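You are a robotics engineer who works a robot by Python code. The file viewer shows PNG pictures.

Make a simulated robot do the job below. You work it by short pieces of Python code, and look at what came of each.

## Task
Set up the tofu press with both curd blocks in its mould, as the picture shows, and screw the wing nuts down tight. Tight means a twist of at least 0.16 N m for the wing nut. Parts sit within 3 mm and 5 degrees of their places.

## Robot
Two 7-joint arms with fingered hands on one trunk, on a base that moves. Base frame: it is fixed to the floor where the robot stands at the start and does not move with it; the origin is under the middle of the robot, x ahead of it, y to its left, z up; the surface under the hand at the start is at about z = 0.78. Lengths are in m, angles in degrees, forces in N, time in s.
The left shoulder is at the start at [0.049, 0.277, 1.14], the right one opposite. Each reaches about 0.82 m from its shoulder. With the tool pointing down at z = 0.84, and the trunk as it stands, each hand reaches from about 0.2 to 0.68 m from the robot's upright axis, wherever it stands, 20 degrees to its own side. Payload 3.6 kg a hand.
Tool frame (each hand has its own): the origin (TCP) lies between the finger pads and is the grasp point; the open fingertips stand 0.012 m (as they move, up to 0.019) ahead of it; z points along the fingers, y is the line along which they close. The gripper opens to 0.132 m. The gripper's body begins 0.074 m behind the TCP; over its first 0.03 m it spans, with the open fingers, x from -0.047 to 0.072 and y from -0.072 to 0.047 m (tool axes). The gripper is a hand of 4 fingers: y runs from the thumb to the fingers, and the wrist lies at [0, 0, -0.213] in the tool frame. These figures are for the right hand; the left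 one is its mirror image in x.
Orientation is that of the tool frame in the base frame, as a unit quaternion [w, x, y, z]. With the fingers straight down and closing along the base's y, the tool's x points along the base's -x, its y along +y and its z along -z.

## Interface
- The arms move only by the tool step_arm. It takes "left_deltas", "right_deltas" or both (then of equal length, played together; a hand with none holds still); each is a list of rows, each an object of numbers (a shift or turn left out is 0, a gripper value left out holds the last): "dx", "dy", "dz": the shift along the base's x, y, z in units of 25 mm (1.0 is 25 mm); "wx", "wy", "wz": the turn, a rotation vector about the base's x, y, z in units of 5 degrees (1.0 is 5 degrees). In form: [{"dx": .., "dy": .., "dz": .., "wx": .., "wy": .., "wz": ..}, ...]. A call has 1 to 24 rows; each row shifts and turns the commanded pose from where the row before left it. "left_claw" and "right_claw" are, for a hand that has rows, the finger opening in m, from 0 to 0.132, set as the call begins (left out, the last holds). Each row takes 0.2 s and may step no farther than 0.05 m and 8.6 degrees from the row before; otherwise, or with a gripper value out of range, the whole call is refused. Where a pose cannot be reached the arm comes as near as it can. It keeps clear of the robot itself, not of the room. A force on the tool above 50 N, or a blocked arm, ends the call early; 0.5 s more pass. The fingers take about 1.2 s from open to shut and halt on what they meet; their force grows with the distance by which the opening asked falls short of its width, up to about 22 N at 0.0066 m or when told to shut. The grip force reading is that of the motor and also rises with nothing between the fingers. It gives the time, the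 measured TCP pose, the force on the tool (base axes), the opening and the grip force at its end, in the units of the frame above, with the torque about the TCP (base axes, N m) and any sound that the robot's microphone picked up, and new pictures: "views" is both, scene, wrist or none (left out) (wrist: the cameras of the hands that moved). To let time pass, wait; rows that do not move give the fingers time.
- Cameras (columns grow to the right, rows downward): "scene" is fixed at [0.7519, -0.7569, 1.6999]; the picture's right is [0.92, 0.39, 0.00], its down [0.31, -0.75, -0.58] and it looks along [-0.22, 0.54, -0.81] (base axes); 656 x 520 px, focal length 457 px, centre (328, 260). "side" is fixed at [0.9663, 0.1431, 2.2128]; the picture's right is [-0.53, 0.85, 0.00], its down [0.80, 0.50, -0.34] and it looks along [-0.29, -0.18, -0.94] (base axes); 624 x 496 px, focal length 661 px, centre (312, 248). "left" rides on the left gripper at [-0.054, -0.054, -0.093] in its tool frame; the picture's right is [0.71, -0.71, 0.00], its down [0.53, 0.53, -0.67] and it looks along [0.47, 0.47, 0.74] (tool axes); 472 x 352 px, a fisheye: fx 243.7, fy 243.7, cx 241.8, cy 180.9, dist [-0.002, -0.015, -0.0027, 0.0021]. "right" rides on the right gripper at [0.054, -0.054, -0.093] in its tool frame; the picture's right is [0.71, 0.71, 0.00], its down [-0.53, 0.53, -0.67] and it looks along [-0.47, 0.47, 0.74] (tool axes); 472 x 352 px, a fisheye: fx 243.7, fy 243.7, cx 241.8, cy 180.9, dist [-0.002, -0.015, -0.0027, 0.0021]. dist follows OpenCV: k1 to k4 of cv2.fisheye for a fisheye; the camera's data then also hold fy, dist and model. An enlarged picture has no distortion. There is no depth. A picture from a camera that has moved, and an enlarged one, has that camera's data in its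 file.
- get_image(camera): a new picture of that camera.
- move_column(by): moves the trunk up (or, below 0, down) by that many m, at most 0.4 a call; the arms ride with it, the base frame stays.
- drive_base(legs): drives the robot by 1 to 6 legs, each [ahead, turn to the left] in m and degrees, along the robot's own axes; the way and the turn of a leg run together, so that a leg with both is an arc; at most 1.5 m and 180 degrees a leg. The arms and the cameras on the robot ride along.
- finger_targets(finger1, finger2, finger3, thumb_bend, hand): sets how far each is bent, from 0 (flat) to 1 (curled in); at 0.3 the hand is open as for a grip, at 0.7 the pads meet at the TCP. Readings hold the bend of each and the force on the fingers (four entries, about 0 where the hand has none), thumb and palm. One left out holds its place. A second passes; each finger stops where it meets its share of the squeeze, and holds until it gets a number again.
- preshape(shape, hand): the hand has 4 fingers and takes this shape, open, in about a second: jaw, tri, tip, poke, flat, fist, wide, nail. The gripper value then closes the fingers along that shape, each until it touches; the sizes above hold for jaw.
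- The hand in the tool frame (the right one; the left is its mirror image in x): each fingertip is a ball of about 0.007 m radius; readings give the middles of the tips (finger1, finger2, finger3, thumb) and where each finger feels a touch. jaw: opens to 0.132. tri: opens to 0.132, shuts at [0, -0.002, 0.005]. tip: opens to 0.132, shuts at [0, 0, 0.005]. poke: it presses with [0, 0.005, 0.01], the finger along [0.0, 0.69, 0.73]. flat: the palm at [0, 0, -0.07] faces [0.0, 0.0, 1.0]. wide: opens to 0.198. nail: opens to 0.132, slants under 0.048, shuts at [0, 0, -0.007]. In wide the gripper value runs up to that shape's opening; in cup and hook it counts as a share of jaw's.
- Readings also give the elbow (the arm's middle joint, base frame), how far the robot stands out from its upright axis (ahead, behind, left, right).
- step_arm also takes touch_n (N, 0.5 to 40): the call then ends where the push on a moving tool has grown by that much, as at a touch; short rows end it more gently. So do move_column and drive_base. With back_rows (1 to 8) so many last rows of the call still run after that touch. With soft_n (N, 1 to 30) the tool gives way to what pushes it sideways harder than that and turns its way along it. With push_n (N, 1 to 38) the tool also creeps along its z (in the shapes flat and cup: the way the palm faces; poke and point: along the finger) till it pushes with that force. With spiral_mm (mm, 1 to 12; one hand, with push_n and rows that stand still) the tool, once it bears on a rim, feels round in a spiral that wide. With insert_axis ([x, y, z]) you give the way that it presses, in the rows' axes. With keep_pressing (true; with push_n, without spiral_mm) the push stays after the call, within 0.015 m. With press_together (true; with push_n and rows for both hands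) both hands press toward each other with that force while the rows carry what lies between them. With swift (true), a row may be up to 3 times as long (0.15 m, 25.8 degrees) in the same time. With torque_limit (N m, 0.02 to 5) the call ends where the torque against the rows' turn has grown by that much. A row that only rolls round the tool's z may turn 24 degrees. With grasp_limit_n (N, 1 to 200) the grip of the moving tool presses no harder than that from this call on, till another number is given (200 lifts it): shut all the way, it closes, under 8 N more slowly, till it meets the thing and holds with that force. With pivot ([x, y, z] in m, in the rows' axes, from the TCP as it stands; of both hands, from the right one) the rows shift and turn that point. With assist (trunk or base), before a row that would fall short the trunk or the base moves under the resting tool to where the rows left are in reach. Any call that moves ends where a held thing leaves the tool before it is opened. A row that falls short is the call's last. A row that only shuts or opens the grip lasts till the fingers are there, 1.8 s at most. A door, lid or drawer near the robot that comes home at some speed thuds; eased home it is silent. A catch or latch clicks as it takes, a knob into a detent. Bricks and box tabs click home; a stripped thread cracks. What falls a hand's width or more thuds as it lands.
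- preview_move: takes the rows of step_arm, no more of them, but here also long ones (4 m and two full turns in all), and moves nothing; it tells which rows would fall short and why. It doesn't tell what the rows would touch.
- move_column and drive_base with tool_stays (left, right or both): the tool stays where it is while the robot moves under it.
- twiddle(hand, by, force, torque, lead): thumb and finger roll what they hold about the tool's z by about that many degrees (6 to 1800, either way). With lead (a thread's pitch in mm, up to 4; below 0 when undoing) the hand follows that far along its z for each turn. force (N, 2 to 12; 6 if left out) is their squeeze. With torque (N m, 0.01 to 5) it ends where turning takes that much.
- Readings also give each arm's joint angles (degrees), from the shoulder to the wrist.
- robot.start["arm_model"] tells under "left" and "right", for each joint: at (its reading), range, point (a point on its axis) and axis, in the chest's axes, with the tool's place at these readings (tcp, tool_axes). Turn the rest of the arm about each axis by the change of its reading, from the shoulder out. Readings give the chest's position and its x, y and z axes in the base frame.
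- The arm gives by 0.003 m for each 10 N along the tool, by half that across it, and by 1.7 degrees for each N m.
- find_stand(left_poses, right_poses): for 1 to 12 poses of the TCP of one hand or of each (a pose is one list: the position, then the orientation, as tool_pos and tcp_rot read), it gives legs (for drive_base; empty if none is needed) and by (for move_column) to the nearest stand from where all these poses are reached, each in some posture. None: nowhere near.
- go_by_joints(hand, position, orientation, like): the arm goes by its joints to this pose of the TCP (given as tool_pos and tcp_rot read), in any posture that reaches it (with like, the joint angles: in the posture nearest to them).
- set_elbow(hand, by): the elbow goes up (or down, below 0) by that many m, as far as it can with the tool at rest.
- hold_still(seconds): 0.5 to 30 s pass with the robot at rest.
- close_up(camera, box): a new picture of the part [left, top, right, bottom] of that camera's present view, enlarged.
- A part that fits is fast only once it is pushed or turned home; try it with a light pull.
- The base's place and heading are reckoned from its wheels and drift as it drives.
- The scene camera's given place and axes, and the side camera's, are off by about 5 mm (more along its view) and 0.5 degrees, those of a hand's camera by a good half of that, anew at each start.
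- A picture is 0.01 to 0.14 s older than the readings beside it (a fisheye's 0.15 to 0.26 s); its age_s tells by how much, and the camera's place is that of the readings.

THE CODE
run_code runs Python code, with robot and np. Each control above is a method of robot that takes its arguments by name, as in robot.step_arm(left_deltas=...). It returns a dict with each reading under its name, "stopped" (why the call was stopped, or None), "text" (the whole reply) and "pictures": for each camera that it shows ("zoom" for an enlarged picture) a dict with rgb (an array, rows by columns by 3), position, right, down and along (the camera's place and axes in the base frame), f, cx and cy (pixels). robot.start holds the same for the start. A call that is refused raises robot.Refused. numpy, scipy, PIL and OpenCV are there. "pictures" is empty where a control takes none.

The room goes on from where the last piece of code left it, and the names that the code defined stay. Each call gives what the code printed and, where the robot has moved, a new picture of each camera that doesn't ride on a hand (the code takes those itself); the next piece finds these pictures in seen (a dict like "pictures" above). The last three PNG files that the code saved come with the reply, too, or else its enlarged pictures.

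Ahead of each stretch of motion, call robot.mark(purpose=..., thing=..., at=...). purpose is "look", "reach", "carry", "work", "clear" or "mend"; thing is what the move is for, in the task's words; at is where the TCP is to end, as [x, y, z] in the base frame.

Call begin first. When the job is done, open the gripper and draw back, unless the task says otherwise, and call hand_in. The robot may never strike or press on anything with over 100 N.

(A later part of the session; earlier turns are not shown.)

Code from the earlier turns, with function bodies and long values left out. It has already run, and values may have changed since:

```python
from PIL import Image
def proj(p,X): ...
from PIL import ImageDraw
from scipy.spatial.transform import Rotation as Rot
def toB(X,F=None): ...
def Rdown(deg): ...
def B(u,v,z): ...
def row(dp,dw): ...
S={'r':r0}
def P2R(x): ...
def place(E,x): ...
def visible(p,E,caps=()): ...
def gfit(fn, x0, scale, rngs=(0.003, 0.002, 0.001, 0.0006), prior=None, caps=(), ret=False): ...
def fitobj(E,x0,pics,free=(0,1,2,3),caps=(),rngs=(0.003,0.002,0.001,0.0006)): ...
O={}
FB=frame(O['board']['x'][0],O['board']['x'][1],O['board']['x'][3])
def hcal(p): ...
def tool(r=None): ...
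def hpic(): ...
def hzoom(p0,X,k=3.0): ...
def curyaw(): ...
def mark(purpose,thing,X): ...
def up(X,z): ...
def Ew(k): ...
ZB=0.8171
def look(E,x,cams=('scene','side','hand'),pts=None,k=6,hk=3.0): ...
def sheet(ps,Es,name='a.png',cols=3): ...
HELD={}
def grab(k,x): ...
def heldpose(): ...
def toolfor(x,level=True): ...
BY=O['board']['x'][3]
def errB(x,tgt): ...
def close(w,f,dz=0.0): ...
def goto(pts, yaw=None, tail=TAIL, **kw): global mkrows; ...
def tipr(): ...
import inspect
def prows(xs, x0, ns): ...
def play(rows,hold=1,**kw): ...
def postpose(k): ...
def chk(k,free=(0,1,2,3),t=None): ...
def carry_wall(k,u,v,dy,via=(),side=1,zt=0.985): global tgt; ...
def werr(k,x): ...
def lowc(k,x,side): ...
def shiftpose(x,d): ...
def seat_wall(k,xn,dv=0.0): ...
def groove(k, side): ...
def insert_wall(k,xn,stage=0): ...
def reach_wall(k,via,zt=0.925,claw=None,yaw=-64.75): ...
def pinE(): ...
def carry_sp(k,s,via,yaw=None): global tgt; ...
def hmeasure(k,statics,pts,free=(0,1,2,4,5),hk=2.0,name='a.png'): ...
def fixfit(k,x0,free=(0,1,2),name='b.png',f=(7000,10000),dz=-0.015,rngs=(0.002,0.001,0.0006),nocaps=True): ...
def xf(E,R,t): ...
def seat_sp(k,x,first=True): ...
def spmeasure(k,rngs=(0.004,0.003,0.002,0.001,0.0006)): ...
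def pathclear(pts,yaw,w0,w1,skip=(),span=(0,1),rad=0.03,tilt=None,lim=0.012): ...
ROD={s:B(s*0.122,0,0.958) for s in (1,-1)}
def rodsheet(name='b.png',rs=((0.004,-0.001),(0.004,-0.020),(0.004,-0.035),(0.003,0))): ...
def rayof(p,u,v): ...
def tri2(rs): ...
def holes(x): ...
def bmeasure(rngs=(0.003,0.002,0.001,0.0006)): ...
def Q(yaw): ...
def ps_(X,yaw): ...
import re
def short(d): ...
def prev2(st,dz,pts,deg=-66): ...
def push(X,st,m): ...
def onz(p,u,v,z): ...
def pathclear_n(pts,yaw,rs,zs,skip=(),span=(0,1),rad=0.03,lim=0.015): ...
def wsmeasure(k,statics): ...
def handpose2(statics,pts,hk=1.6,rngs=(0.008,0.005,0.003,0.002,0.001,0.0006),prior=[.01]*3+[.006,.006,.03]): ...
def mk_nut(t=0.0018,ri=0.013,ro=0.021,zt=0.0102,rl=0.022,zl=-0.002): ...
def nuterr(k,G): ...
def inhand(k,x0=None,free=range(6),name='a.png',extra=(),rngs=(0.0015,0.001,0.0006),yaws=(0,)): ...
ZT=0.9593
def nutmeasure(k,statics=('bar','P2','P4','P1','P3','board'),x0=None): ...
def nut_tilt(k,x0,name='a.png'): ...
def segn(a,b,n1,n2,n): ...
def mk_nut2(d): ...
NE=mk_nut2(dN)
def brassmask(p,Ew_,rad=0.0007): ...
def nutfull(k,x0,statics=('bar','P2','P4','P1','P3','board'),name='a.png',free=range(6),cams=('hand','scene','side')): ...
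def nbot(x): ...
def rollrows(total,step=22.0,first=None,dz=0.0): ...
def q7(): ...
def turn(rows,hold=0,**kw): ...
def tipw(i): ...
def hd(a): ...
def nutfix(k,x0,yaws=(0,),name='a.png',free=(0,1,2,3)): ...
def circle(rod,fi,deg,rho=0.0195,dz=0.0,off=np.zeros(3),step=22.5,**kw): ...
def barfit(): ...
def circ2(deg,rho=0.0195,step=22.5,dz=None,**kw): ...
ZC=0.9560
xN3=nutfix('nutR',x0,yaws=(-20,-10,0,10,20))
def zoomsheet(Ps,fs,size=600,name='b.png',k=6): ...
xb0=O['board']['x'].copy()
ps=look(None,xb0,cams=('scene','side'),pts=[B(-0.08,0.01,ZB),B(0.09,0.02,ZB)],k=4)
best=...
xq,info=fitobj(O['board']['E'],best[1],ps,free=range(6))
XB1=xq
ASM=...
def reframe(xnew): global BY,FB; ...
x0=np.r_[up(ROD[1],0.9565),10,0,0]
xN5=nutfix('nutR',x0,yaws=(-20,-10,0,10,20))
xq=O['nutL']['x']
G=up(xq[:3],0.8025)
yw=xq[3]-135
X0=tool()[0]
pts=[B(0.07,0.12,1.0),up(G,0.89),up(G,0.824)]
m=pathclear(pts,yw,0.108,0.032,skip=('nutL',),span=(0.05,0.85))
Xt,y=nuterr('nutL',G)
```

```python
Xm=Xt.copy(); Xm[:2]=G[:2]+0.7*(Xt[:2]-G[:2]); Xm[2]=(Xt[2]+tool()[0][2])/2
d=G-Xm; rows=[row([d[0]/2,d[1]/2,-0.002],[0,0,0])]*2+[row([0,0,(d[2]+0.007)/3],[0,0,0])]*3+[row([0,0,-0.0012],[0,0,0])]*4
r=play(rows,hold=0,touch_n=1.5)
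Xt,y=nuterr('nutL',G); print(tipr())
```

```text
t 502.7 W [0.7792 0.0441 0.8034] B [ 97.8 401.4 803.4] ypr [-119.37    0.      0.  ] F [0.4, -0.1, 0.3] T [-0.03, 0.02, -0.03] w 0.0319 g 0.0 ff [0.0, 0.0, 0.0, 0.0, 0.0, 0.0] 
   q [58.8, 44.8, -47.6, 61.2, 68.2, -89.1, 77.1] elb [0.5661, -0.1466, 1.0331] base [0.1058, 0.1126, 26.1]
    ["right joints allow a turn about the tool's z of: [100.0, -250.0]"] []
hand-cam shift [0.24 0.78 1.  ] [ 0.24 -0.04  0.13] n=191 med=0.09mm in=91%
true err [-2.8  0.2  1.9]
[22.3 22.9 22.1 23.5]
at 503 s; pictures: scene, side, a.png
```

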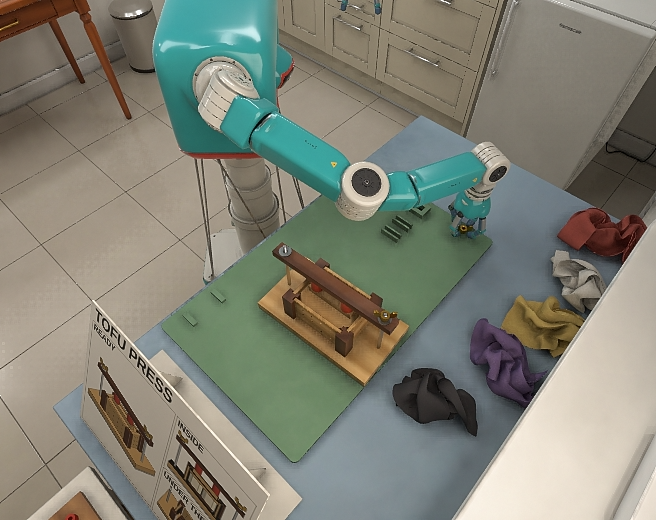

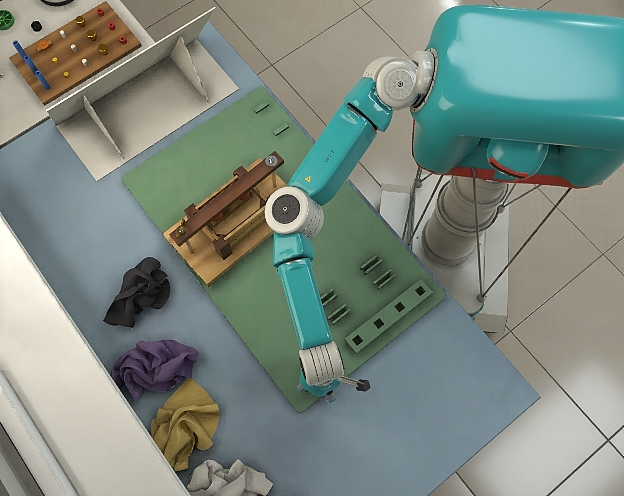

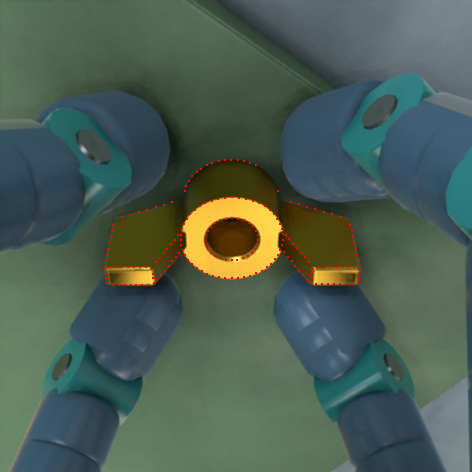

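```python
Xt,y=nuterr('nutL',G); d=G-Xt
rows=[row([0.33*d[0],0.33*d[1],0],[0,0,0])]*2+[row([0,0,-0.001],[0,0,0])]*3
r=play(rows,hold=1,touch_n=1.5)
Xt,y=nuterr('nutL',G); print(tipr())
if np.linalg.norm((Xt-G)[:2])<0.0013:
    r=close(0.0,12); print(tipr(),S['r']['right_fingertips'])
    if r.get('stopped'): r=close(0.0,12); print(tipr(),S['r']['right_fingertips'])
    x0=np.r_[tool()[0]+[0,0,-0.0005],curyaw()+135,0,0]; xh=inhand('nutL',x0,yaws=(-12,-6,0,6,12))
```

```text
hand-cam shift [0.24 0.78 1.01] [ 0.26 -0.04  0.14] n=191 med=0.09mm in=91%
true err [-2.8  0.2  1.9]
STOPPED: stopped in row 5 (right hand): the force on the tool changed by as much as was asked; the commanded pose now lies on the row's line, as far along as the tool got
t 504.3 W [0.7836 0.0427 0.8015] B [102.4 401.2 801.5] ypr [-119.37    0.16   -0.04] F [-0.1, 0.7, 1.9] T [0.06, 0.02, -0.05] w 0.0319 g 0.0 ff [0.1, 0.0, 0.0, 0.0, 1.8, 0.0] 
   q [58.9, 44.5, -47.6, 60.3, 68.2, -88.9, 76.6] elb [0.5654, -0.1463, 1.031] base [0.1058, 0.1126, 26.1]
    ["right joints allow a turn about the tool's z of: [100.0, -250.0]", "stopped in row 5 (right hand): the force on the tool changed by as much as was asked; the commanded pose now lies on the row's line, as far along as the tool got"] ['right_touch: [-, -, -, [0.0, -0.0255, 0.013]]']
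hand-cam shift [ 0.62 -0.6  -0.14] [ 0.25 -0.09  0.2 ] n=197 med=0.09mm in=92%
true err [ 2.6 -1.2 -1.2]
[22.3 22.9 22.1 23.5]
at 504 s; pictures: scene, side, a.png
```

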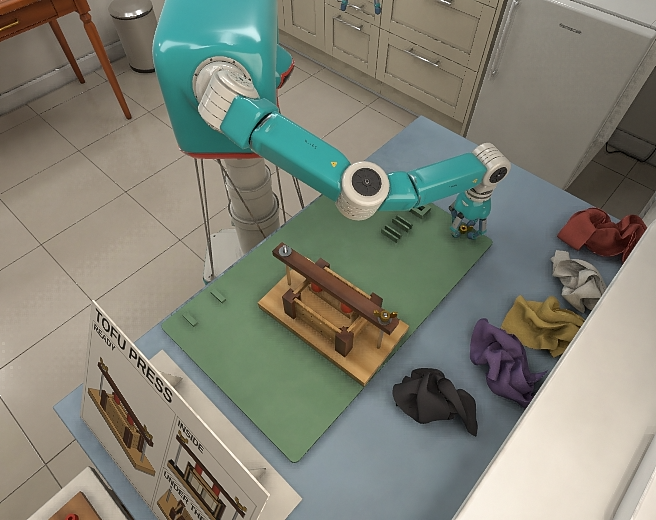

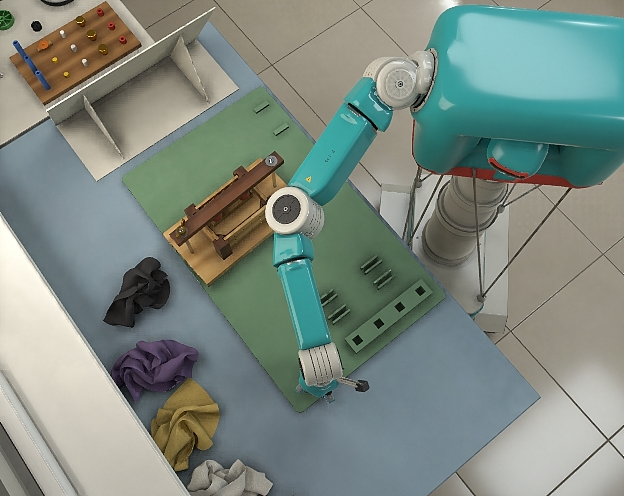

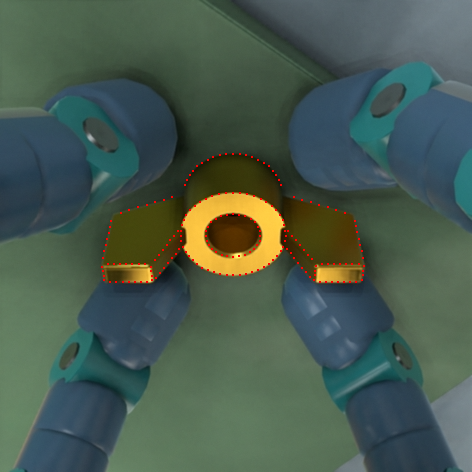

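```python
d=G-Xt
r=play([row([0.2*d[0],0.2*d[1],0.0003],[0,0,0])]*2,hold=1)
Xt,y=nuterr('nutL',G); print(tipr())
if np.linalg.norm((Xt-G)[:2])<0.0019:
    r=close(0.0,12); print(tipr(),S['r']['right_fingertips'])
    if r.get('stopped'): r=close(0.0,12); print(tipr(),S['r']['right_fingertips'])
    x0=np.r_[tool()[0]+[0,0,-0.0005],curyaw()+135,0,0]; xh=inhand('nutL',x0,yaws=(-12,-6,0,6,12))
```

```text
t 504.9 W [0.7831 0.0425 0.8016] B [102.  400.9 801.6] ypr [-119.37    0.06   -0.1 ] F [-0.2, 0.3, 1.2] T [0.0, -0.01, -0.01] w 0.0312 g 0.0 ff [0.0, 0.0, 0.1, 0.0, 0.8, 0.1] 
   q [58.8, 44.6, -47.6, 60.6, 68.2, -88.9, 76.7] elb [0.5654, -0.1463, 1.031] base [0.1058, 0.1126, 26.1]
    ["right joints allow a turn about the tool's z of: [100.0, -250.0]"] ['right_touch: [-, -, -, [0.0016, -0.0234, 0.0138]]']
hand-cam shift [ 0.85 -0.62 -0.27] [ 0.16 -0.07  0.29] n=188 med=0.08mm in=89%
true err [ 2.4 -1.4 -1.2]
[22.3 22.9 22.1 22.1]
at 505 s; pictures: scene, side, a.png
```

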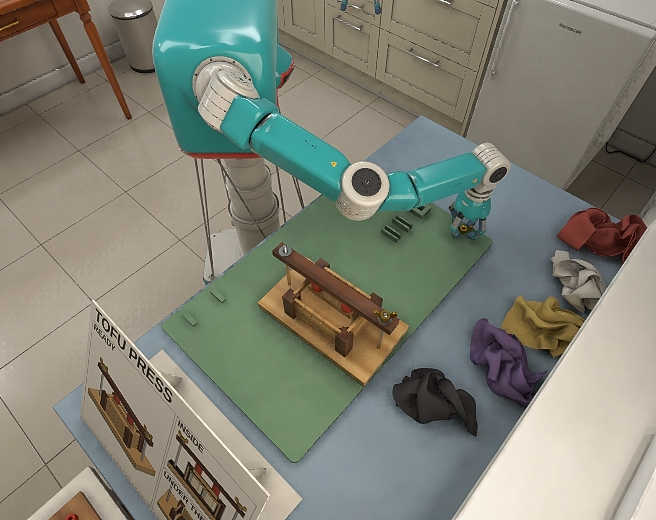

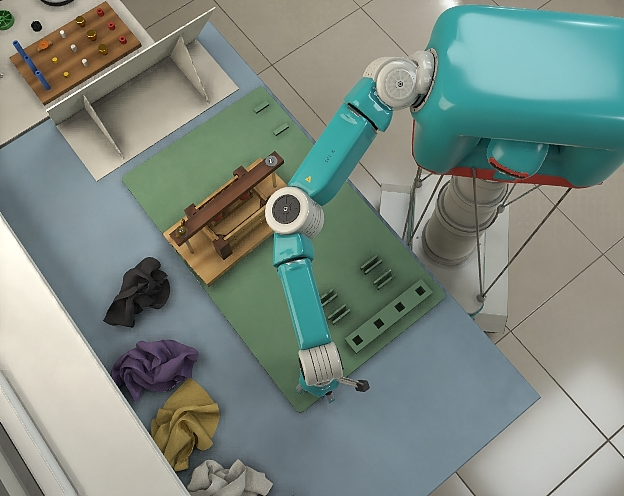

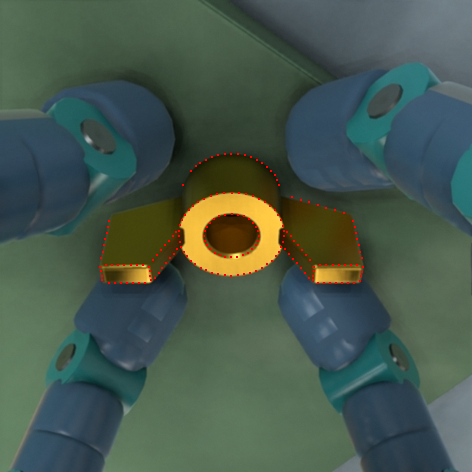

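```python
r=close(0.0,12,dz=0.0003); print(tipr(),S['r']['right_fingertips'])
if r.get('stopped'): r=close(0.0,12); print(tipr(),S['r']['right_fingertips'])
x0=np.r_[tool()[0]+[0,0,-0.0005],curyaw()+135,0,0]; xh=inhand('nutL',x0,yaws=(-12,-6,0,6,12))
```

```text
t 506.8 W [0.7808 0.0431 0.8011] B [ 99.6 400.8 801.1] ypr [-119.37    0.      0.  ] F [0.4, -0.2, 1.4] T [-0.04, -0.01, -0.01] w 0.0106 g 8.2 ff [6.1, 10.5, 8.9, 0.0, 8.1, 0.1] 
   q [59.0, 44.4, -47.6, 60.4, 68.1, -88.9, 76.7] elb [0.5664, -0.1439, 1.0316] base [0.1058, 0.1126, 26.1]
    ["right joints allow a turn about the tool's z of: [100.0, -250.0]"] ['right_mean force: [-0.21, 0.25, 0.81]', 'right_touch: [[0.0075, 0.002, 0.0045], [-0.0009, 0.0105, 0.0051], [-0.0093, 0.0022, 0.0052], [-0.0018, -0.0075, 0.0063]]']
[11.1 14.7 13.9 11.3] [[0.0111, -0.0004, 0.0036], [-0.0002, 0.0147, 0.0062], [-0.0139, 0.0, 0.0052], [-0.0002, -0.0113, 0.0063]]
in hand [-0.46  2.11  0.8 ] yaw-hand 132.21 [-2.39  4.48] n=85 med=0.20mm in=67%
at 507 s; pictures: scene, side, a.png
```

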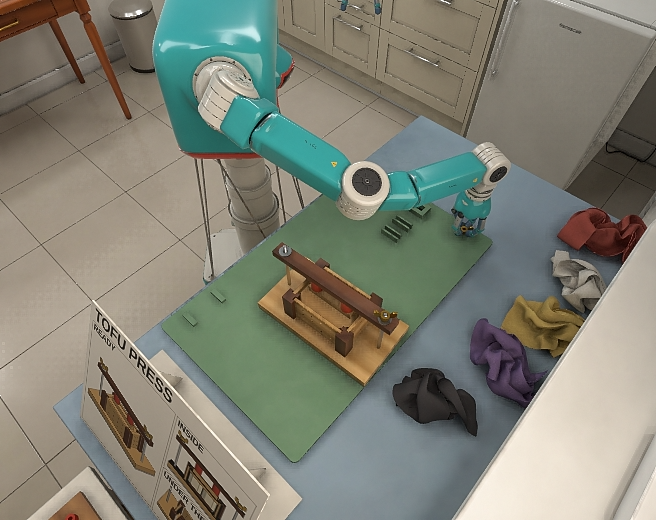

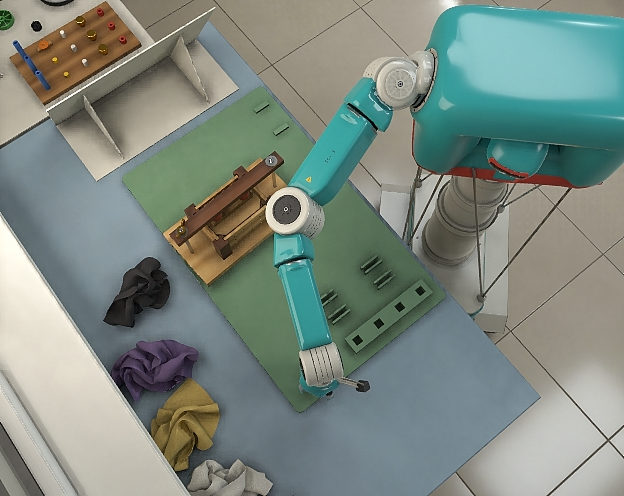

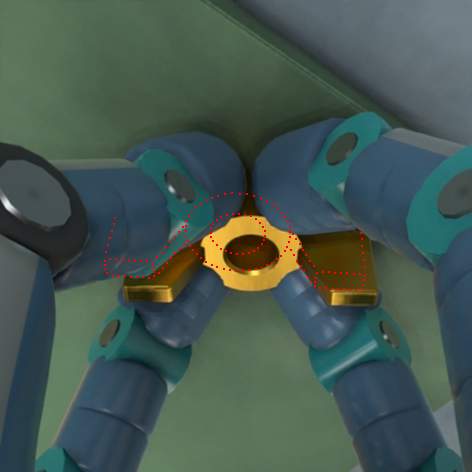

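```python
X0,R=tool(); x0=np.r_[X0+R@[-0.0014,0.0017,0.001],curyaw()+133,0,0]
xh=inhand('nutL',x0,yaws=(-6,0,6),free=(0,1,2,3))
x=x0.copy(); x[3]=xh[3]; grab('nutL',x); HELD['R']=Rdown(curyaw()).T@P2R(x)
YW=50.0; tgt=np.r_[up(ROD[-1],ZC),YW+HELD['dy'],0,0]
Xh,yh,T=toolfor(np.r_[up(ROD[-1],ZT+0.006+0.0119),YW+HELD['dy'],0,0],False)
pts=[X0+[-0.004,-0.003,0.05],B(-0.07,0.16,0.985),up(Xh,0.998),Xh]
m=pathclear(pts,YW,0.018,0.018,skip=('nutL','wing'),span=(0.12,0.9)); assert m>3
mark('carry','wing nut',up(ROD[-1],0.962))
goto(pts,yaw=YW,span=(0.12,0.9),step=0.03,tail=[0.006,0.004,0.003,0.002])
xa=nutmeasure('nutL'); xn=nutfull('nutL',xa,name='b.png')
```

```text
in hand [ 2.93 -2.09  0.84] yaw-hand 133.62 [0. 0.] n=148 med=0.24mm in=61%
{'rod': (10.1, 'tip2', 55, 56)}
t 515.1 W [ 0.459  -0.2835  0.9786] B [-120.1   -1.6  978.6] ypr [49.76  0.05 -0.1 ] F [0.8, 0.4, 0.1] T [-0.05, -0.01, 0.01] w 0.0106 g 11.8 ff [6.6, 14.8, 13.4, 0.0, 8.4, 0.0] 
   q [-52.9, 66.8, 70.0, 137.7, 98.3, -107.4, -97.8] elb [0.2389, -0.4428, 1.1016] base [0.1058, 0.1126, 26.1]
    ["right joints allow a turn about the tool's z of: [270.0, -70.0]"] ['right_touch: [[0.007, 0.0002, 0.0034], [-0.0015, 0.0109, 0.0048], [-0.0104, 0.0026, 0.0048], [-0.001, -0.0071, 0.0063]]']
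   err [1.2 0.2 0.4]
pred du,dv,dz=1.23 0.25 21.58 mm  dyaw -0.24 pitch 0.04 roll 0.11
cam shift [-2.04 -0.22  0.81] [-0.06 -0.49 -0.19] n=408 med=0.11mm in=82%
hand du,dv,dz=-1.21 1.21 22.80 mm  dyaw -1.96 pitch 0.04 roll 0.11 n=153 med=0.14mm in=75%
du,dv,dz=-0.52 1.04 23.10 mm  dyaw -2.05 pitch -0.79 roll 0.89 n=216 med=0.15mm in=82% axis in B [0.48 1.09] bottom-rodtop [-0.62  0.82  8.  ] hc [ 0.63  0.12 -0.34]
at 515 s; pictures: scene, side, a.png, b.png
```

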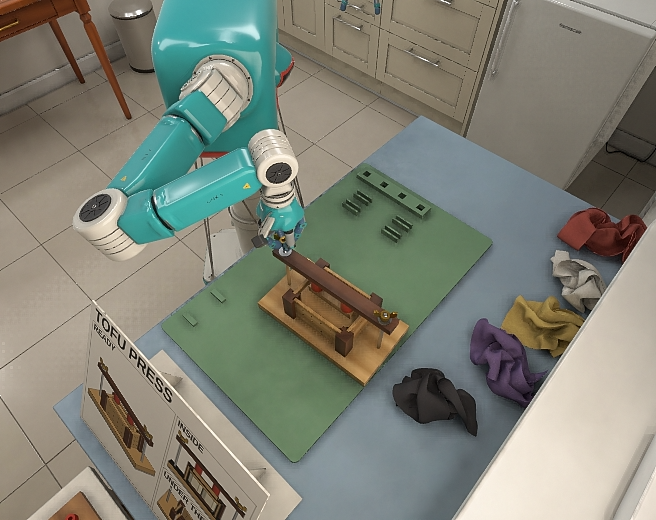

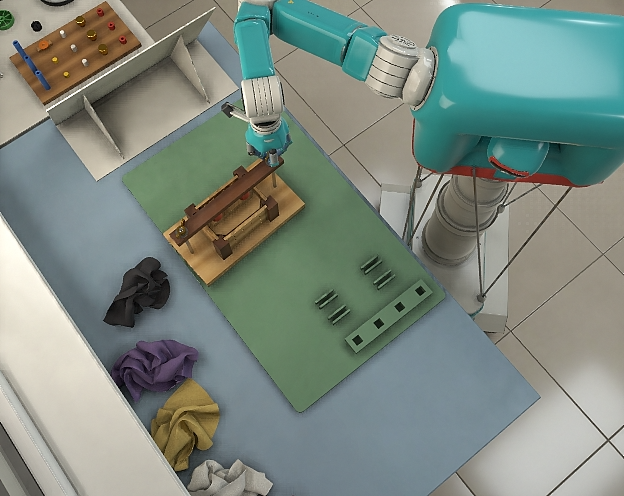

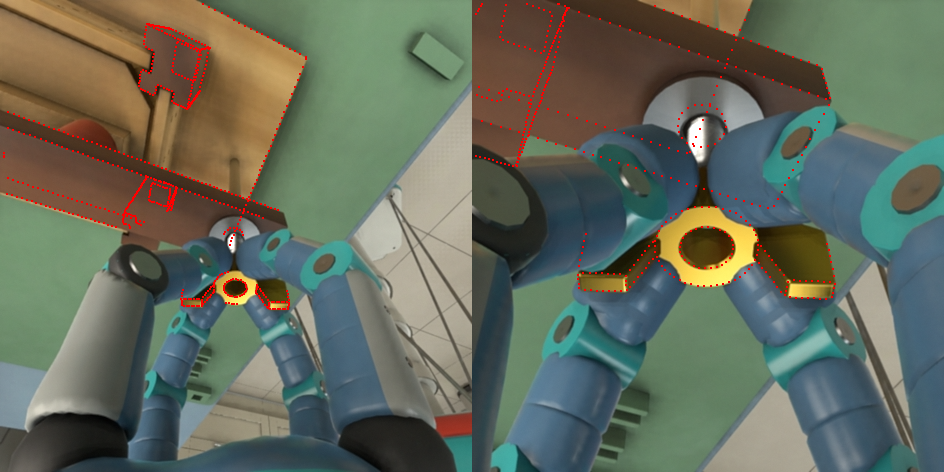

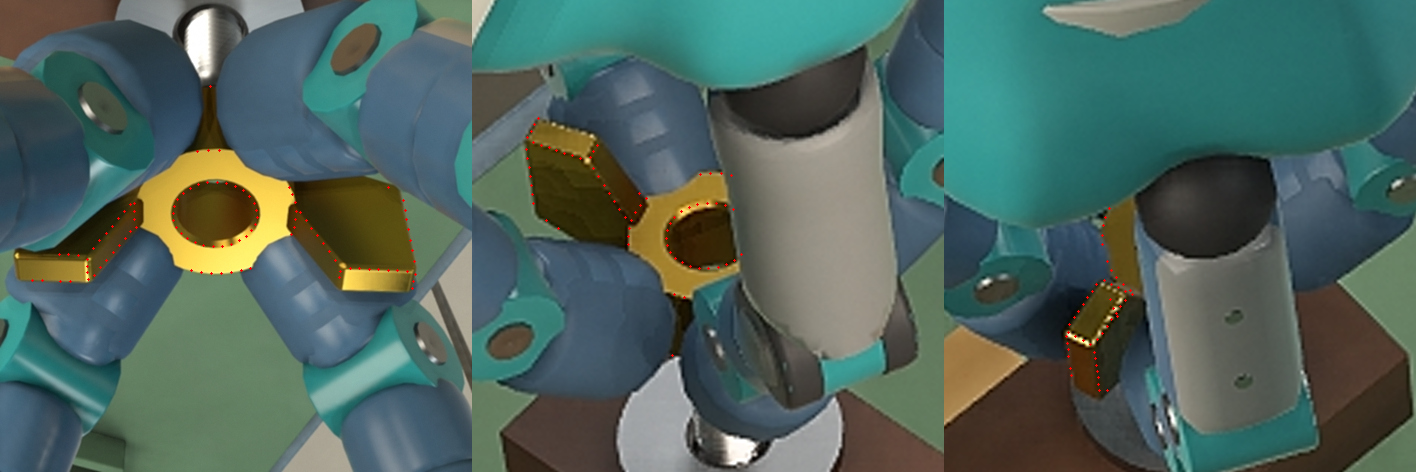

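```python
grab('nutL',xn); print('in hand',HELD['t']); b=nbot(xn)
x1=xn.copy(); x1[:2]-=0.7*b[:2]; x1[2]-=b[2]-0.002; x1[3]+=56
rows=prows([x1],xn,[7]); print(robot.preview_move(right_deltas=rows)['text'].split('\n')[0])
r=turn(rows,hold=2); x0=heldpose(); x0[:2]=(x0[:2]+x1[:2])/2; xn=nutfull('nutL',x0); grab('nutL',xn); b=nbot(xn)
if np.linalg.norm(b[:2])<0.0009:
    mark('work','wing nut',up(ROD[-1],0.962))
    r=play([row([-0.5*b[0],-0.5*b[1],-0.001],[0,0,0])]+[row([0,0,-0.0015],[0,0,0])]*10,touch_n=3)
    xn=nutfull('nutL',heldpose()); grab('nutL',xn)
```

```text
in hand [-0.0014  0.0036 -0.0005]
every row is in reach
t 517.4 W [ 0.4607 -0.2813  0.9724] B [-119.2    0.9  972.4] ypr [105.81   0.07   0.09] F [0.2, 0.0, -0.5] T [-0.02, 0.0, 0.02] w 0.0114 g 11.8 ff [5.7, 14.9, 13.0, 0.0, 8.4, 0.2] 
   q [-48.5, 65.8, 66.7, 138.1, 96.4, -109.8, -153.0] elb [0.2447, -0.4402, 1.0878] base [0.1058, 0.1126, 26.1]
    ["right joints allow a turn about the tool's z of: [320.0, -20.0]"] ['right_mean force: [0.03, -0.09, -0.3]', 'right_touch: [[0.008, 0.0018, 0.0043], [-0.0012, 0.0105, 0.0053], [-0.01, 0.0022, 0.0048], [-0.0008, -0.0067, 0.0047]]']
   turned 56.0 []
du,dv,dz=0.03 1.36 16.41 mm  dyaw 54.13 pitch -0.05 roll -1.06 n=248 med=0.11mm in=87% axis in B [ 1.03 -0.25] bottom-rodtop [-0.18  1.41  1.32] hc [ 0.31 -0.06  0.06]
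at 517 s; pictures: scene, side, a.png
```

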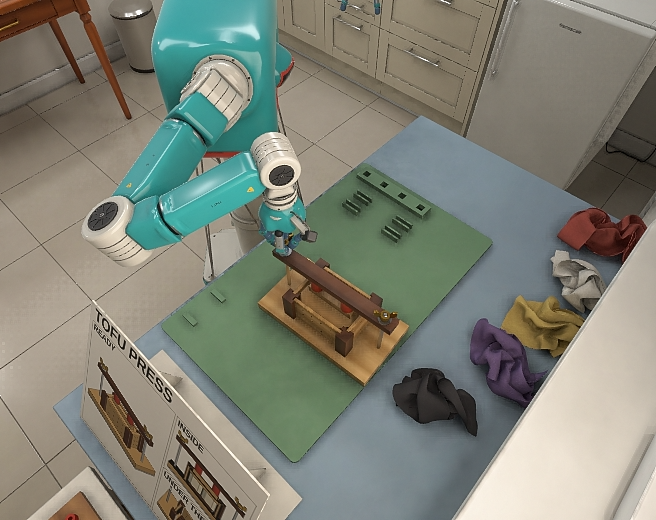

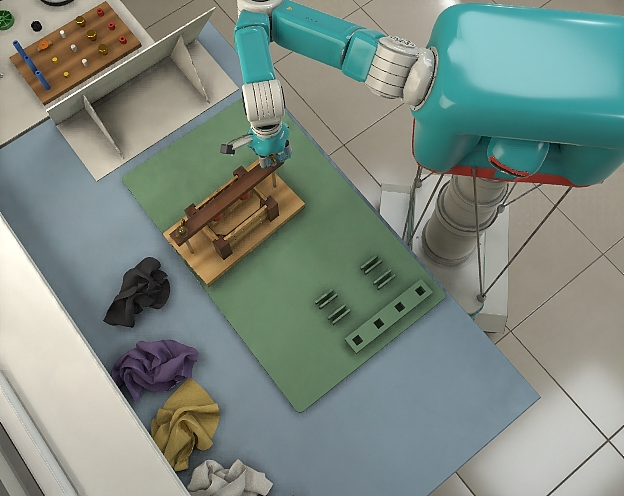

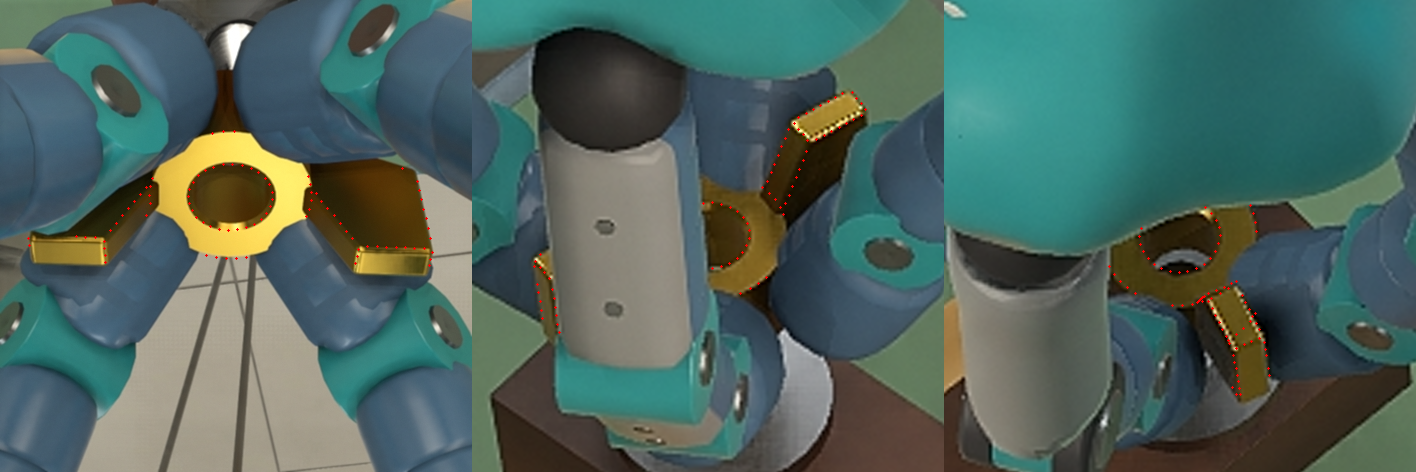

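```python
x1=xn.copy(); x1[:2]-=0.7*b[:2]
r=play(prows([x1],xn,[2]),hold=1); x0=heldpose(); x0[:2]=(x0[:2]+x1[:2])/2; xn=nutfull('nutL',x0); grab('nutL',xn); b=nbot(xn)
if np.linalg.norm(b[:2])<0.0011:
    mark('work','wing nut',up(ROD[-1],0.962))
    r=play([row([-0.5*b[0],-0.5*b[1],-0.001],[0,0,0])]+[row([0,0,-0.0015],[0,0,0])]*9,touch_n=3)
    xn=nutfull('nutL',heldpose()); grab('nutL',xn)
```

```text
t 518.5 W [ 0.4605 -0.2831  0.9723] B [-118.8   -0.8  972.3] ypr [105.71   0.07   0.09] F [-0.8, 0.3, -0.6] T [0.01, 0.02, 0.0] w 0.011 g 11.8 ff [5.5, 15.0, 12.9, 0.0, 8.5, 0.0] 
   q [-48.6, 65.8, 66.9, 137.9, 96.5, -109.9, -153.2] elb [0.2447, -0.4402, 1.0878] base [0.1058, 0.1126, 26.1]
    ["right joints allow a turn about the tool's z of: [320.0, -20.0]"] ['right_touch: [[0.0084, 0.0022, 0.0043], [-0.0002, 0.0111, 0.0047], [-0.0106, 0.0019, 0.0048], [-0.0013, -0.0072, 0.0066]]']
du,dv,dz=0.46 0.31 16.85 mm  dyaw 53.93 pitch -0.05 roll -0.73 n=263 med=0.12mm in=87% axis in B [ 0.72 -0.16] bottom-rodtop [0.31 0.35 1.75] hc [ 0.31 -0.11 -0.12]
STOPPED: stopped in row 9 (right hand): the force on the tool changed by as much as was asked; the commanded pose now lies on the row's line, as far along as the tool got
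t 520.9 W [ 0.46   -0.2825  0.962 ] B [-119.4   -0.4  962. ] ypr [105.71   0.07   0.09] F [2.0, 0.5, -1.2] T [0.0, 0.0, 0.0] w 0.0111 g 11.7 ff [6.5, 13.5, 13.4, 0.1, 8.5, 0.0] 
   q [-48.7, 64.8, 64.8, 138.5, 94.5, -108.7, -153.8] elb [0.2411, -0.4383, 1.0822] base [0.1058, 0.1126, 26.1]
    ["right joints allow a turn about the tool's z of: [320.0, -10.0]", "stopped in row 9 (right hand): the force on the tool changed by as much as was asked; the commanded pose now lies on the row's line, as far along as the tool got"] ['right_touch: [[0.0077, 0.0008, 0.005], [-0.001, 0.0114, 0.0048], [-0.0104, 0.0015, 0.0053], [-0.0007, -0.0059, 0.0047]]']
du,dv,dz=0.08 -0.02 6.24 mm  dyaw 53.95 pitch 0.07 roll -0.91 n=246 med=0.10mm in=86% axis in B [ 0.85 -0.33] bottom-rodtop [-0.09  0.05 -8.86] hc [ 0.29 -0.27  0.22]
at 521 s; pictures: scene, side, a.png
```

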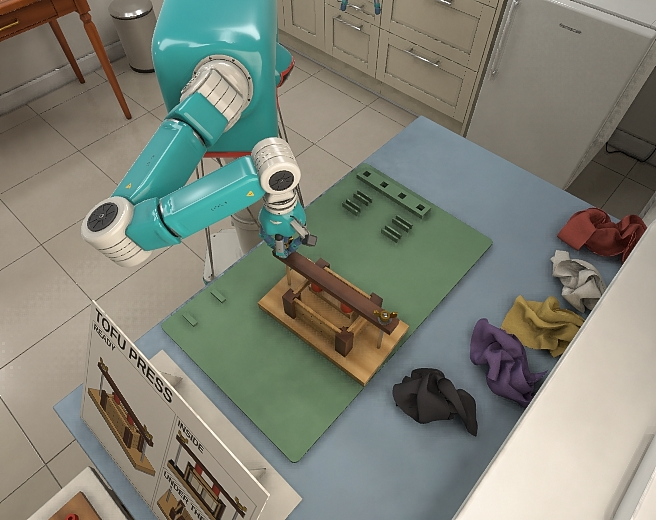

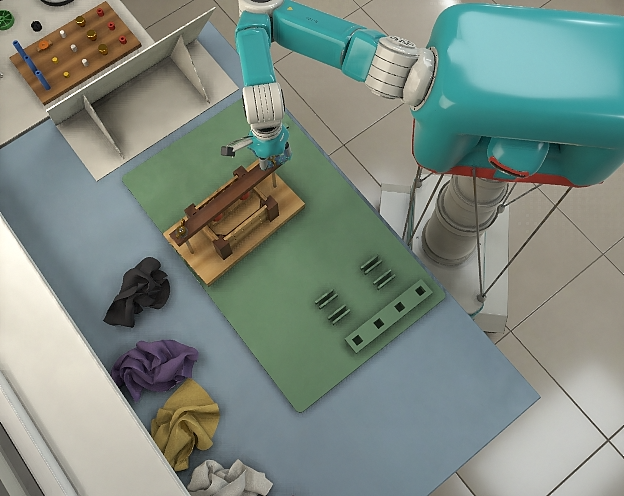

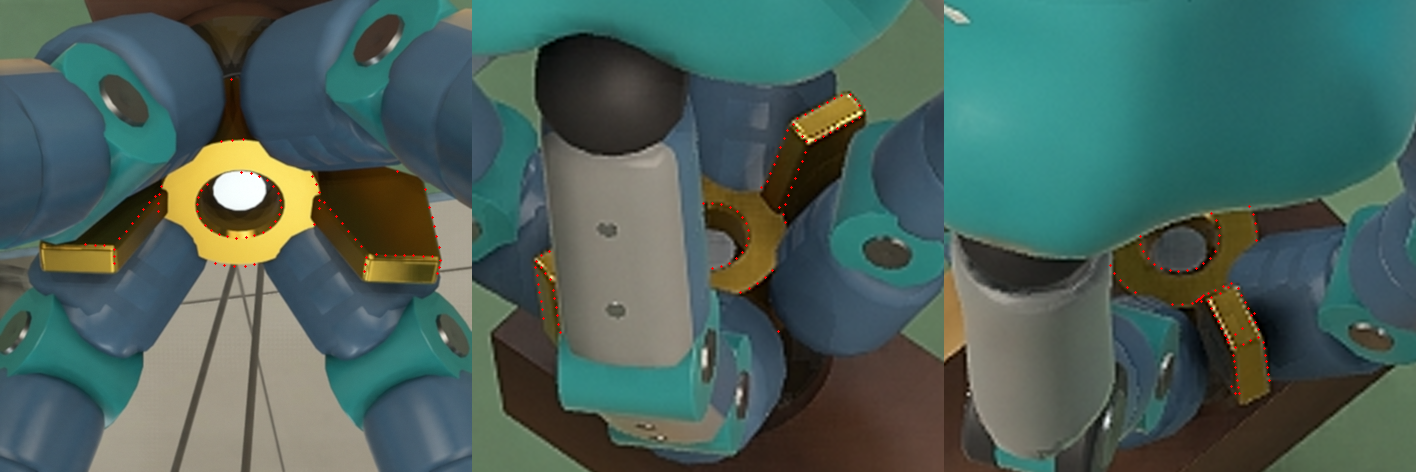

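```python
XN0=xn.copy(); X,R=tool(); ecc=0.5*((ROD[-1]-X)+R@np.array([-0.0014,0.0017,0])); ecc[2]=0; print(ecc)
r=play([{'dx':0.0},row(0.4*ecc+[0,0,0.0012],[0,0,0]),row(0.4*ecc+[0,0,0.0012],[0,0,0])],right_claw=0.028); HELD.clear()
print(tipr(),r['right_fingertips'])
def centre(k,x0):
    # the nut's axis in the tool frame, from the hand camera against the nut at rest
    X,R=tool(); h0=hpic(); pz=hzoom(h0,x0[:3],3.5); pz['caps']=[]; pz=hcal(pz); x=x0.copy()
    for rngs in ((0.003,0.002),(0.001,0.0005)):
        m=brassmask(pz,place(NE,x),0.001); 
        def fn(z):
            xx=x.copy(); xx[:4]=z; return [(pz,place(NE,xx)[m])]
        z,info=gfit(fn,x[:4],[.001,.001,.001,1],rngs,prior=[.01,.01,.001,20]); x[:4]=z
    im=Image.fromarray(pz['rgb']); d=ImageDraw.Draw(im); E=place(NE,x)[m]; E=E[visible(pz,E)]
    for u_,v_ in proj(pz,E[:,:3]): d.ellipse([u_-1,v_-1,u_+1,v_+1],fill=(255,0,0))
    im.save('b.png'); e=x[:3]-X; print('nut - tool (world)',np.round(e*1000,2),'rod - tool',np.round((x0[:3]-X)*1000,2),'yaw-hand',round((x[3]-curyaw())%90,1),info); return e,x
e,x=centre('nutL',np.r_[up(ROD[-1],XN0[2]),XN0[3],0,0])
```

```text
[-0.0023  0.0011  0.    ]
t 522.6 W [ 0.4595 -0.2825  0.9642] B [-119.9   -0.5  964.2] ypr [105.71   0.14   0.18] F [0.0, 0.1, 0.7] T [-0.01, -0.01, -0.01] w 0.0287 g 0.1 ff [0.0, 0.1, 0.0, 0.0, 0.0, 0.0] 
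   q [-48.7, 64.9, 65.3, 138.7, 95.0, -109.0, -153.4] elb [0.2411, -0.4383, 1.0822] base [0.1058, 0.1126, 26.1]
    ["right joints allow a turn about the tool's z of: [320.0, -20.0]"] []
[21.1 20.3 20.6 19.5] [[0.0211, -0.0001, 0.0056], [0.0, 0.0203, 0.0051], [-0.0206, 0.0, 0.0049], [0.0001, -0.0195, 0.005]]
nut - tool (world) [-0.5   1.43 -1.89] rod - tool [-2.15  1.26 -1.94] yaw-hand 41.8 n=142 med=0.06mm in=95%
at 523 s; pictures: scene, side, b.png
```

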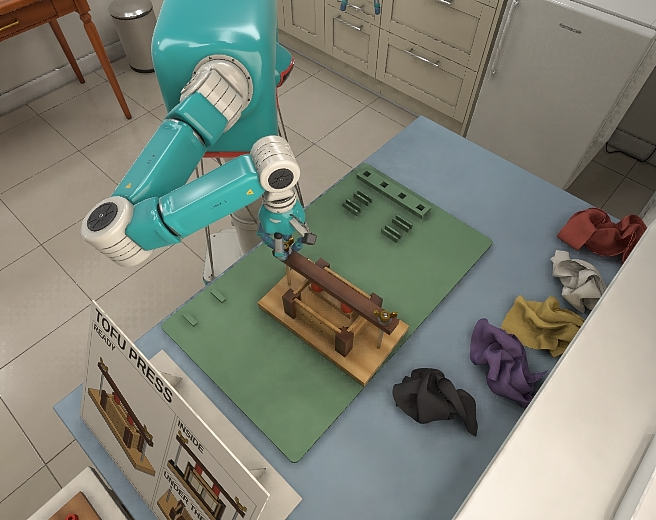

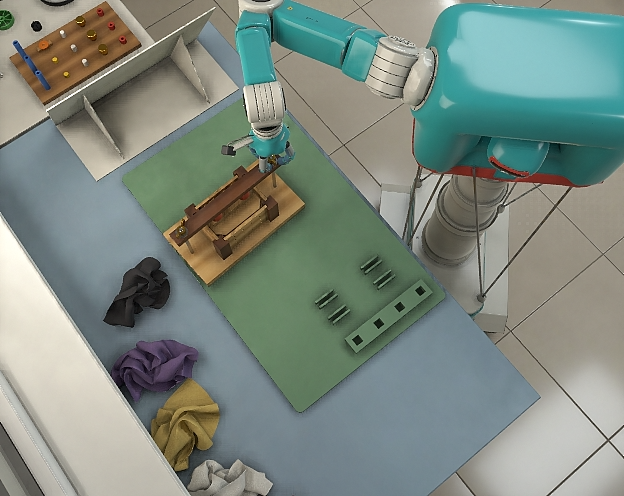

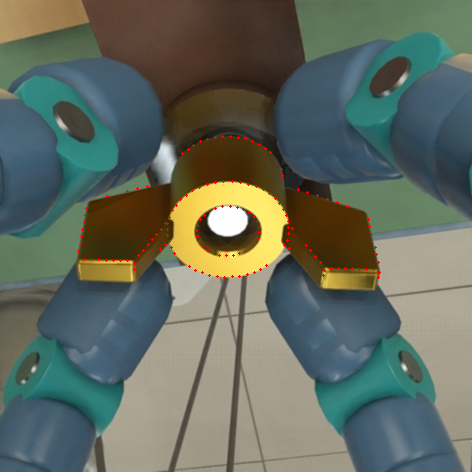

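```python
def ecc_():
    T=np.array(S['r']['right_fingertips']); X,R=tool(); e=np.array([(T[0,0]+T[2,0])/2,(T[1,1]+T[3,1])/2,0]); print('   ecc tool',np.round(e*1000,1),'world',np.round(R@e*1000,1),tipr()); return R@e
r=play([row([-0.0003,0.0004,0.0003],[0,0,0])]*2,hold=0)
r=close(0.0,6)
if r.get('stopped'): r=close(0.0,6)
e=ecc_()
if np.linalg.norm(e)<0.0013:
    r=turn(rollrows(-312),push_n=2,torque_limit=0.1); ecc_()
    x0=XN0.copy(); x0[3]-=312; x0[2]-=0.001; x0[4:]=0; xn=nutfull('nutL',x0,free=(0,1,2,3))
```

```text
t 523.2 W [ 0.4577 -0.2804  0.9648] B [-122.3    1.   964.8] ypr [105.71   0.14   0.18] F [-0.5, 0.3, -0.2] T [0.01, 0.0, 0.03] w 0.0287 g 0.1 ff [0.0, 0.1, 0.0, 0.0, 0.0, 0.0] 
   q [-48.7, 64.9, 65.5, 138.9, 95.2, -109.1, -153.2] elb [0.2411, -0.4383, 1.0822] base [0.1058, 0.1126, 26.1]
    ["right joints allow a turn about the tool's z of: [320.0, -20.0]"] []
t 525.0 W [ 0.4576 -0.2803  0.9646] B [-122.4    1.1  964.6] ypr [105.81   0.07   0.09] F [0.1, 0.9, -0.5] T [0.0, -0.05, -0.01] w 0.0144 g 3.9 ff [4.2, 3.8, 3.8, 0.0, 3.1, 0.0] 
   q [-48.7, 64.9, 65.5, 138.9, 95.2, -109.1, -153.2] elb [0.2411, -0.4383, 1.0822] base [0.1058, 0.1126, 26.1]
    ["right joints allow a turn about the tool's z of: [320.0, -20.0]"] ['right_mean force: [0.01, 0.18, 0.14]', 'right_touch: [[0.0096, 0.0007, 0.0053], [0.0012, 0.0102, 0.0056], [-0.0076, 0.0003, 0.0046], [0.0007, -0.0083, 0.0051]]']
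   ecc tool [1.2 0.5 0. ] world [-0.2 -1.3  0. ] [15.  13.6 12.6 12.5]
at 525 s; pictures: scene, side
```

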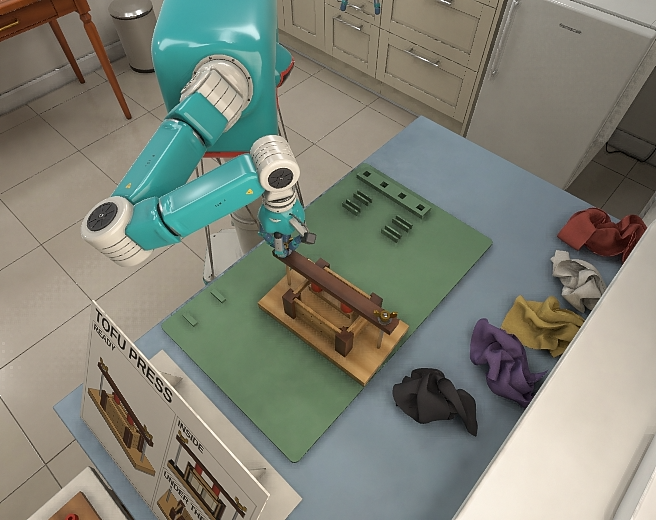

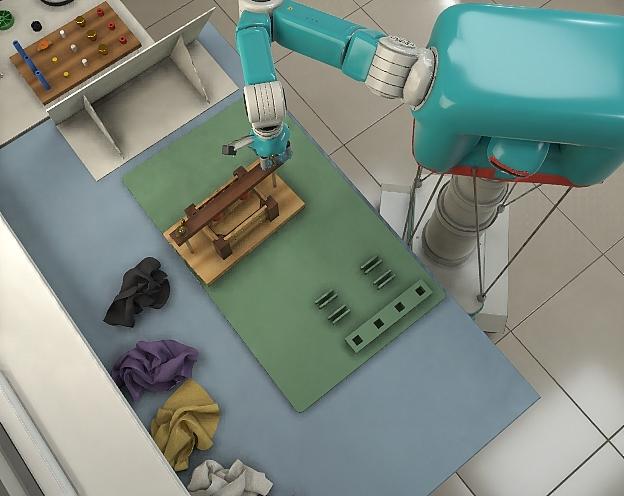

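```python
def pivrows(total,e,dz,step=22.0,shift=np.zeros(3)):
    n=int(np.ceil(abs(total)/step)); P=[-Rot.from_euler('z',total*i/n,degrees=True).apply(e)+[0,0,dz*i/n]+shift*min(1,i/3) for i in range(n+1)]
    return [row(b-a,[0,0,np.radians(total/n)]) for a,b in zip(P[:-1],P[1:])]
rows=pivrows(-312,0.8*e,-0.0015)
r=turn(rows,swift=True,torque_limit=0.1); ecc_()
x0=XN0.copy(); x0[3]-=312; x0[2]-=0.001; x0[4:]=0; xn=nutfull('nutL',x0,free=(0,1,2,3)); O['bar']['x']=barfit()
```

```text
t 528.5 W [ 0.4571 -0.2814  0.9638] B [-122.6   -0.1  963.8] ypr [-206.31   -0.09    0.14] F [-0.3, -2.3, 5.6] T [-0.01, -0.02, 0.0] w 0.014 g 6.2 ff [5.9, 5.2, 6.3, 0.1, 5.4, 0.0] 
   q [-57.2, 66.9, 66.5, 138.8, 94.9, -101.3, 157.7] elb [0.2271, -0.4446, 1.1206] base [0.1058, 0.1126, 26.1]
    ["right joints allow a turn about the tool's z of: [10.0, -330.0]"] ['right_touch: [[0.0103, 0.0, 0.0049], [0.0014, 0.0089, 0.0054], [-0.0075, -0.0007, 0.0049], [-0.001, -0.0079, 0.0051]]']
   turned -312.1 []
   ecc tool [0.7 0.4 0. ] world [ 0.4 -0.7  0. ] [14.  13.4 12.6 12.5]
du,dv,dz=-0.05 0.31 4.41 mm  dyaw 100.07 pitch 0.00 roll 0.00 n=194 med=0.19mm in=66% axis in B [0. 0.] bottom-rodtop [ -0.05   0.31 -10.69] hc [-0.53  0.02 -0.88]
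bar [  0.37  -0.1  941.03] [ 0.18 -0.03 -0.17] ends z [np.float64(940.97), np.float64(941.08)] n=1016 med=0.03mm in=90%
at 528 s; pictures: scene, side, a.png
```

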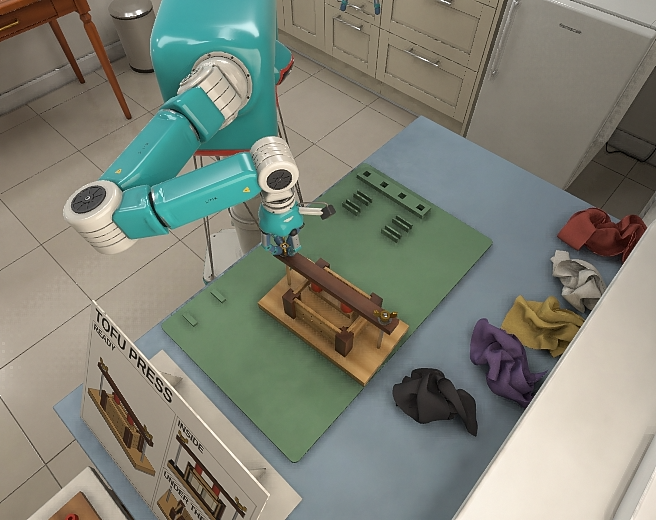

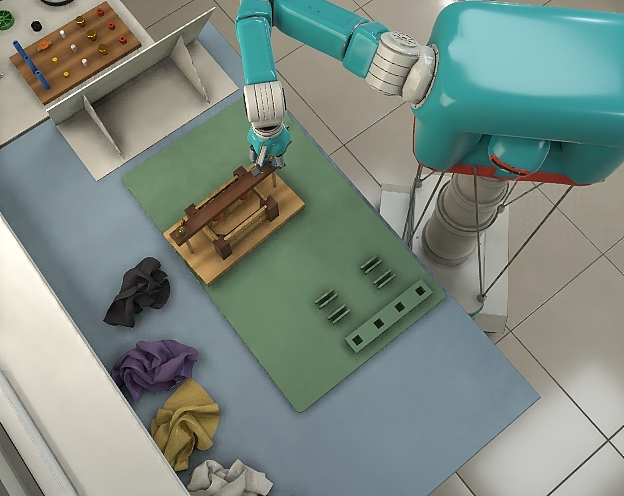

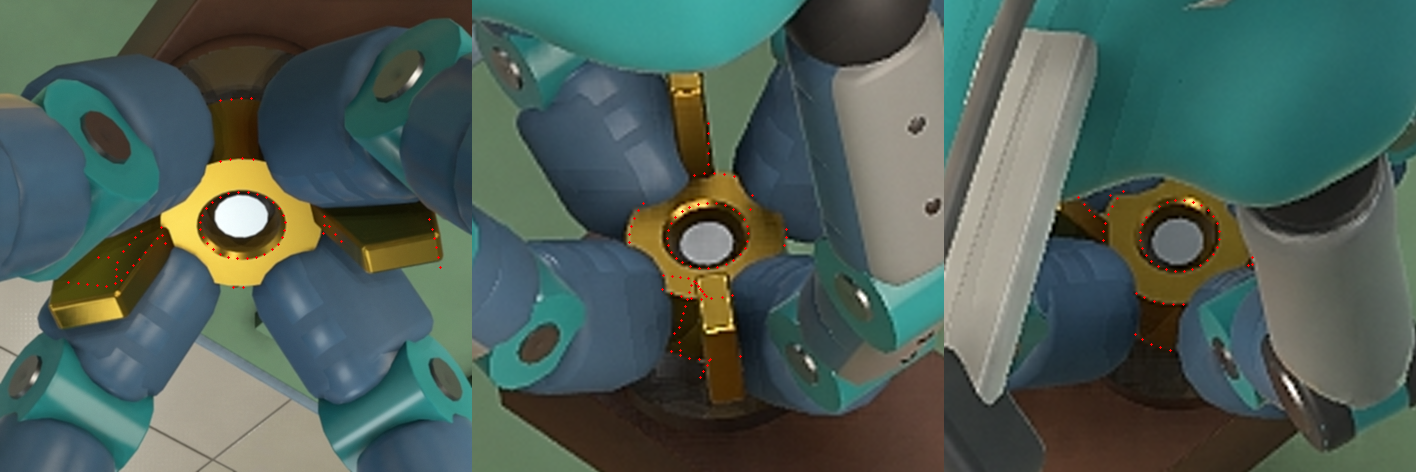

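```python
def back(deg,dz=0.0,lat=(0,0),w=0.058):
    return turn([row([0,0,dz/2],[0,0,0]),row([lat[0],lat[1],dz/2],[0,0,0])]+rollrows(deg,23.8),right_claw=w)
def stroke(deg,dz=0.0,w=0.027,step=23.8,lim=0.1,lat=(0,0)):
    return turn([row([lat[0]/2,lat[1]/2,dz/2],[0,0,0])]*2+rollrows(-deg,step),right_claw=w,torque_limit=lim)
mark('work','wing nut',up(ROD[-1],0.9605))
r=back(284,dz=0.002); print(tipr())
x0=np.r_[up(ROD[-1],0.9608),curyaw()+135,0,0]
e,x=centre('nutL',x0); xq=nutfix('nutL',np.r_[up(ROD[-1],0.9608),x[3],0,0],yaws=(-5,0,5))
```

```text
t 531.9 W [ 0.4584 -0.2804  0.9641] B [-121.6    1.2  964.1] ypr [78.1   0.03  0.32] F [-0.2, 0.7, -0.7] T [-0.01, 0.0, -0.02] w 0.0568 g 0.0 ff [0.0, 0.0, 0.0, 0.0, 0.0, 0.1] 
   q [-49.8, 64.7, 64.5, 138.8, 94.3, -107.6, -126.2] elb [0.2393, -0.4391, 1.0911] base [0.1058, 0.1126, 26.1]
    ["right joints allow a turn about the tool's z of: [300.0, -40.0]"] []
   turned 284.4 []
[36.1 35.2 36.6 36.3]
nut - tool (world) [ 0.23 -1.32 -3.05] rod - tool [-0.96 -0.84 -3.28] yaw-hand 52.8 n=82 med=0.02mm in=95%
nutL du,dv,dz=0.17 0.08 4.59 mm  dyaw 45.32 pitch 0.00 roll 0.00 heading 228.9 n=96 med=0.09mm in=85%
at 532 s; pictures: scene, side, b.png, a.png
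```

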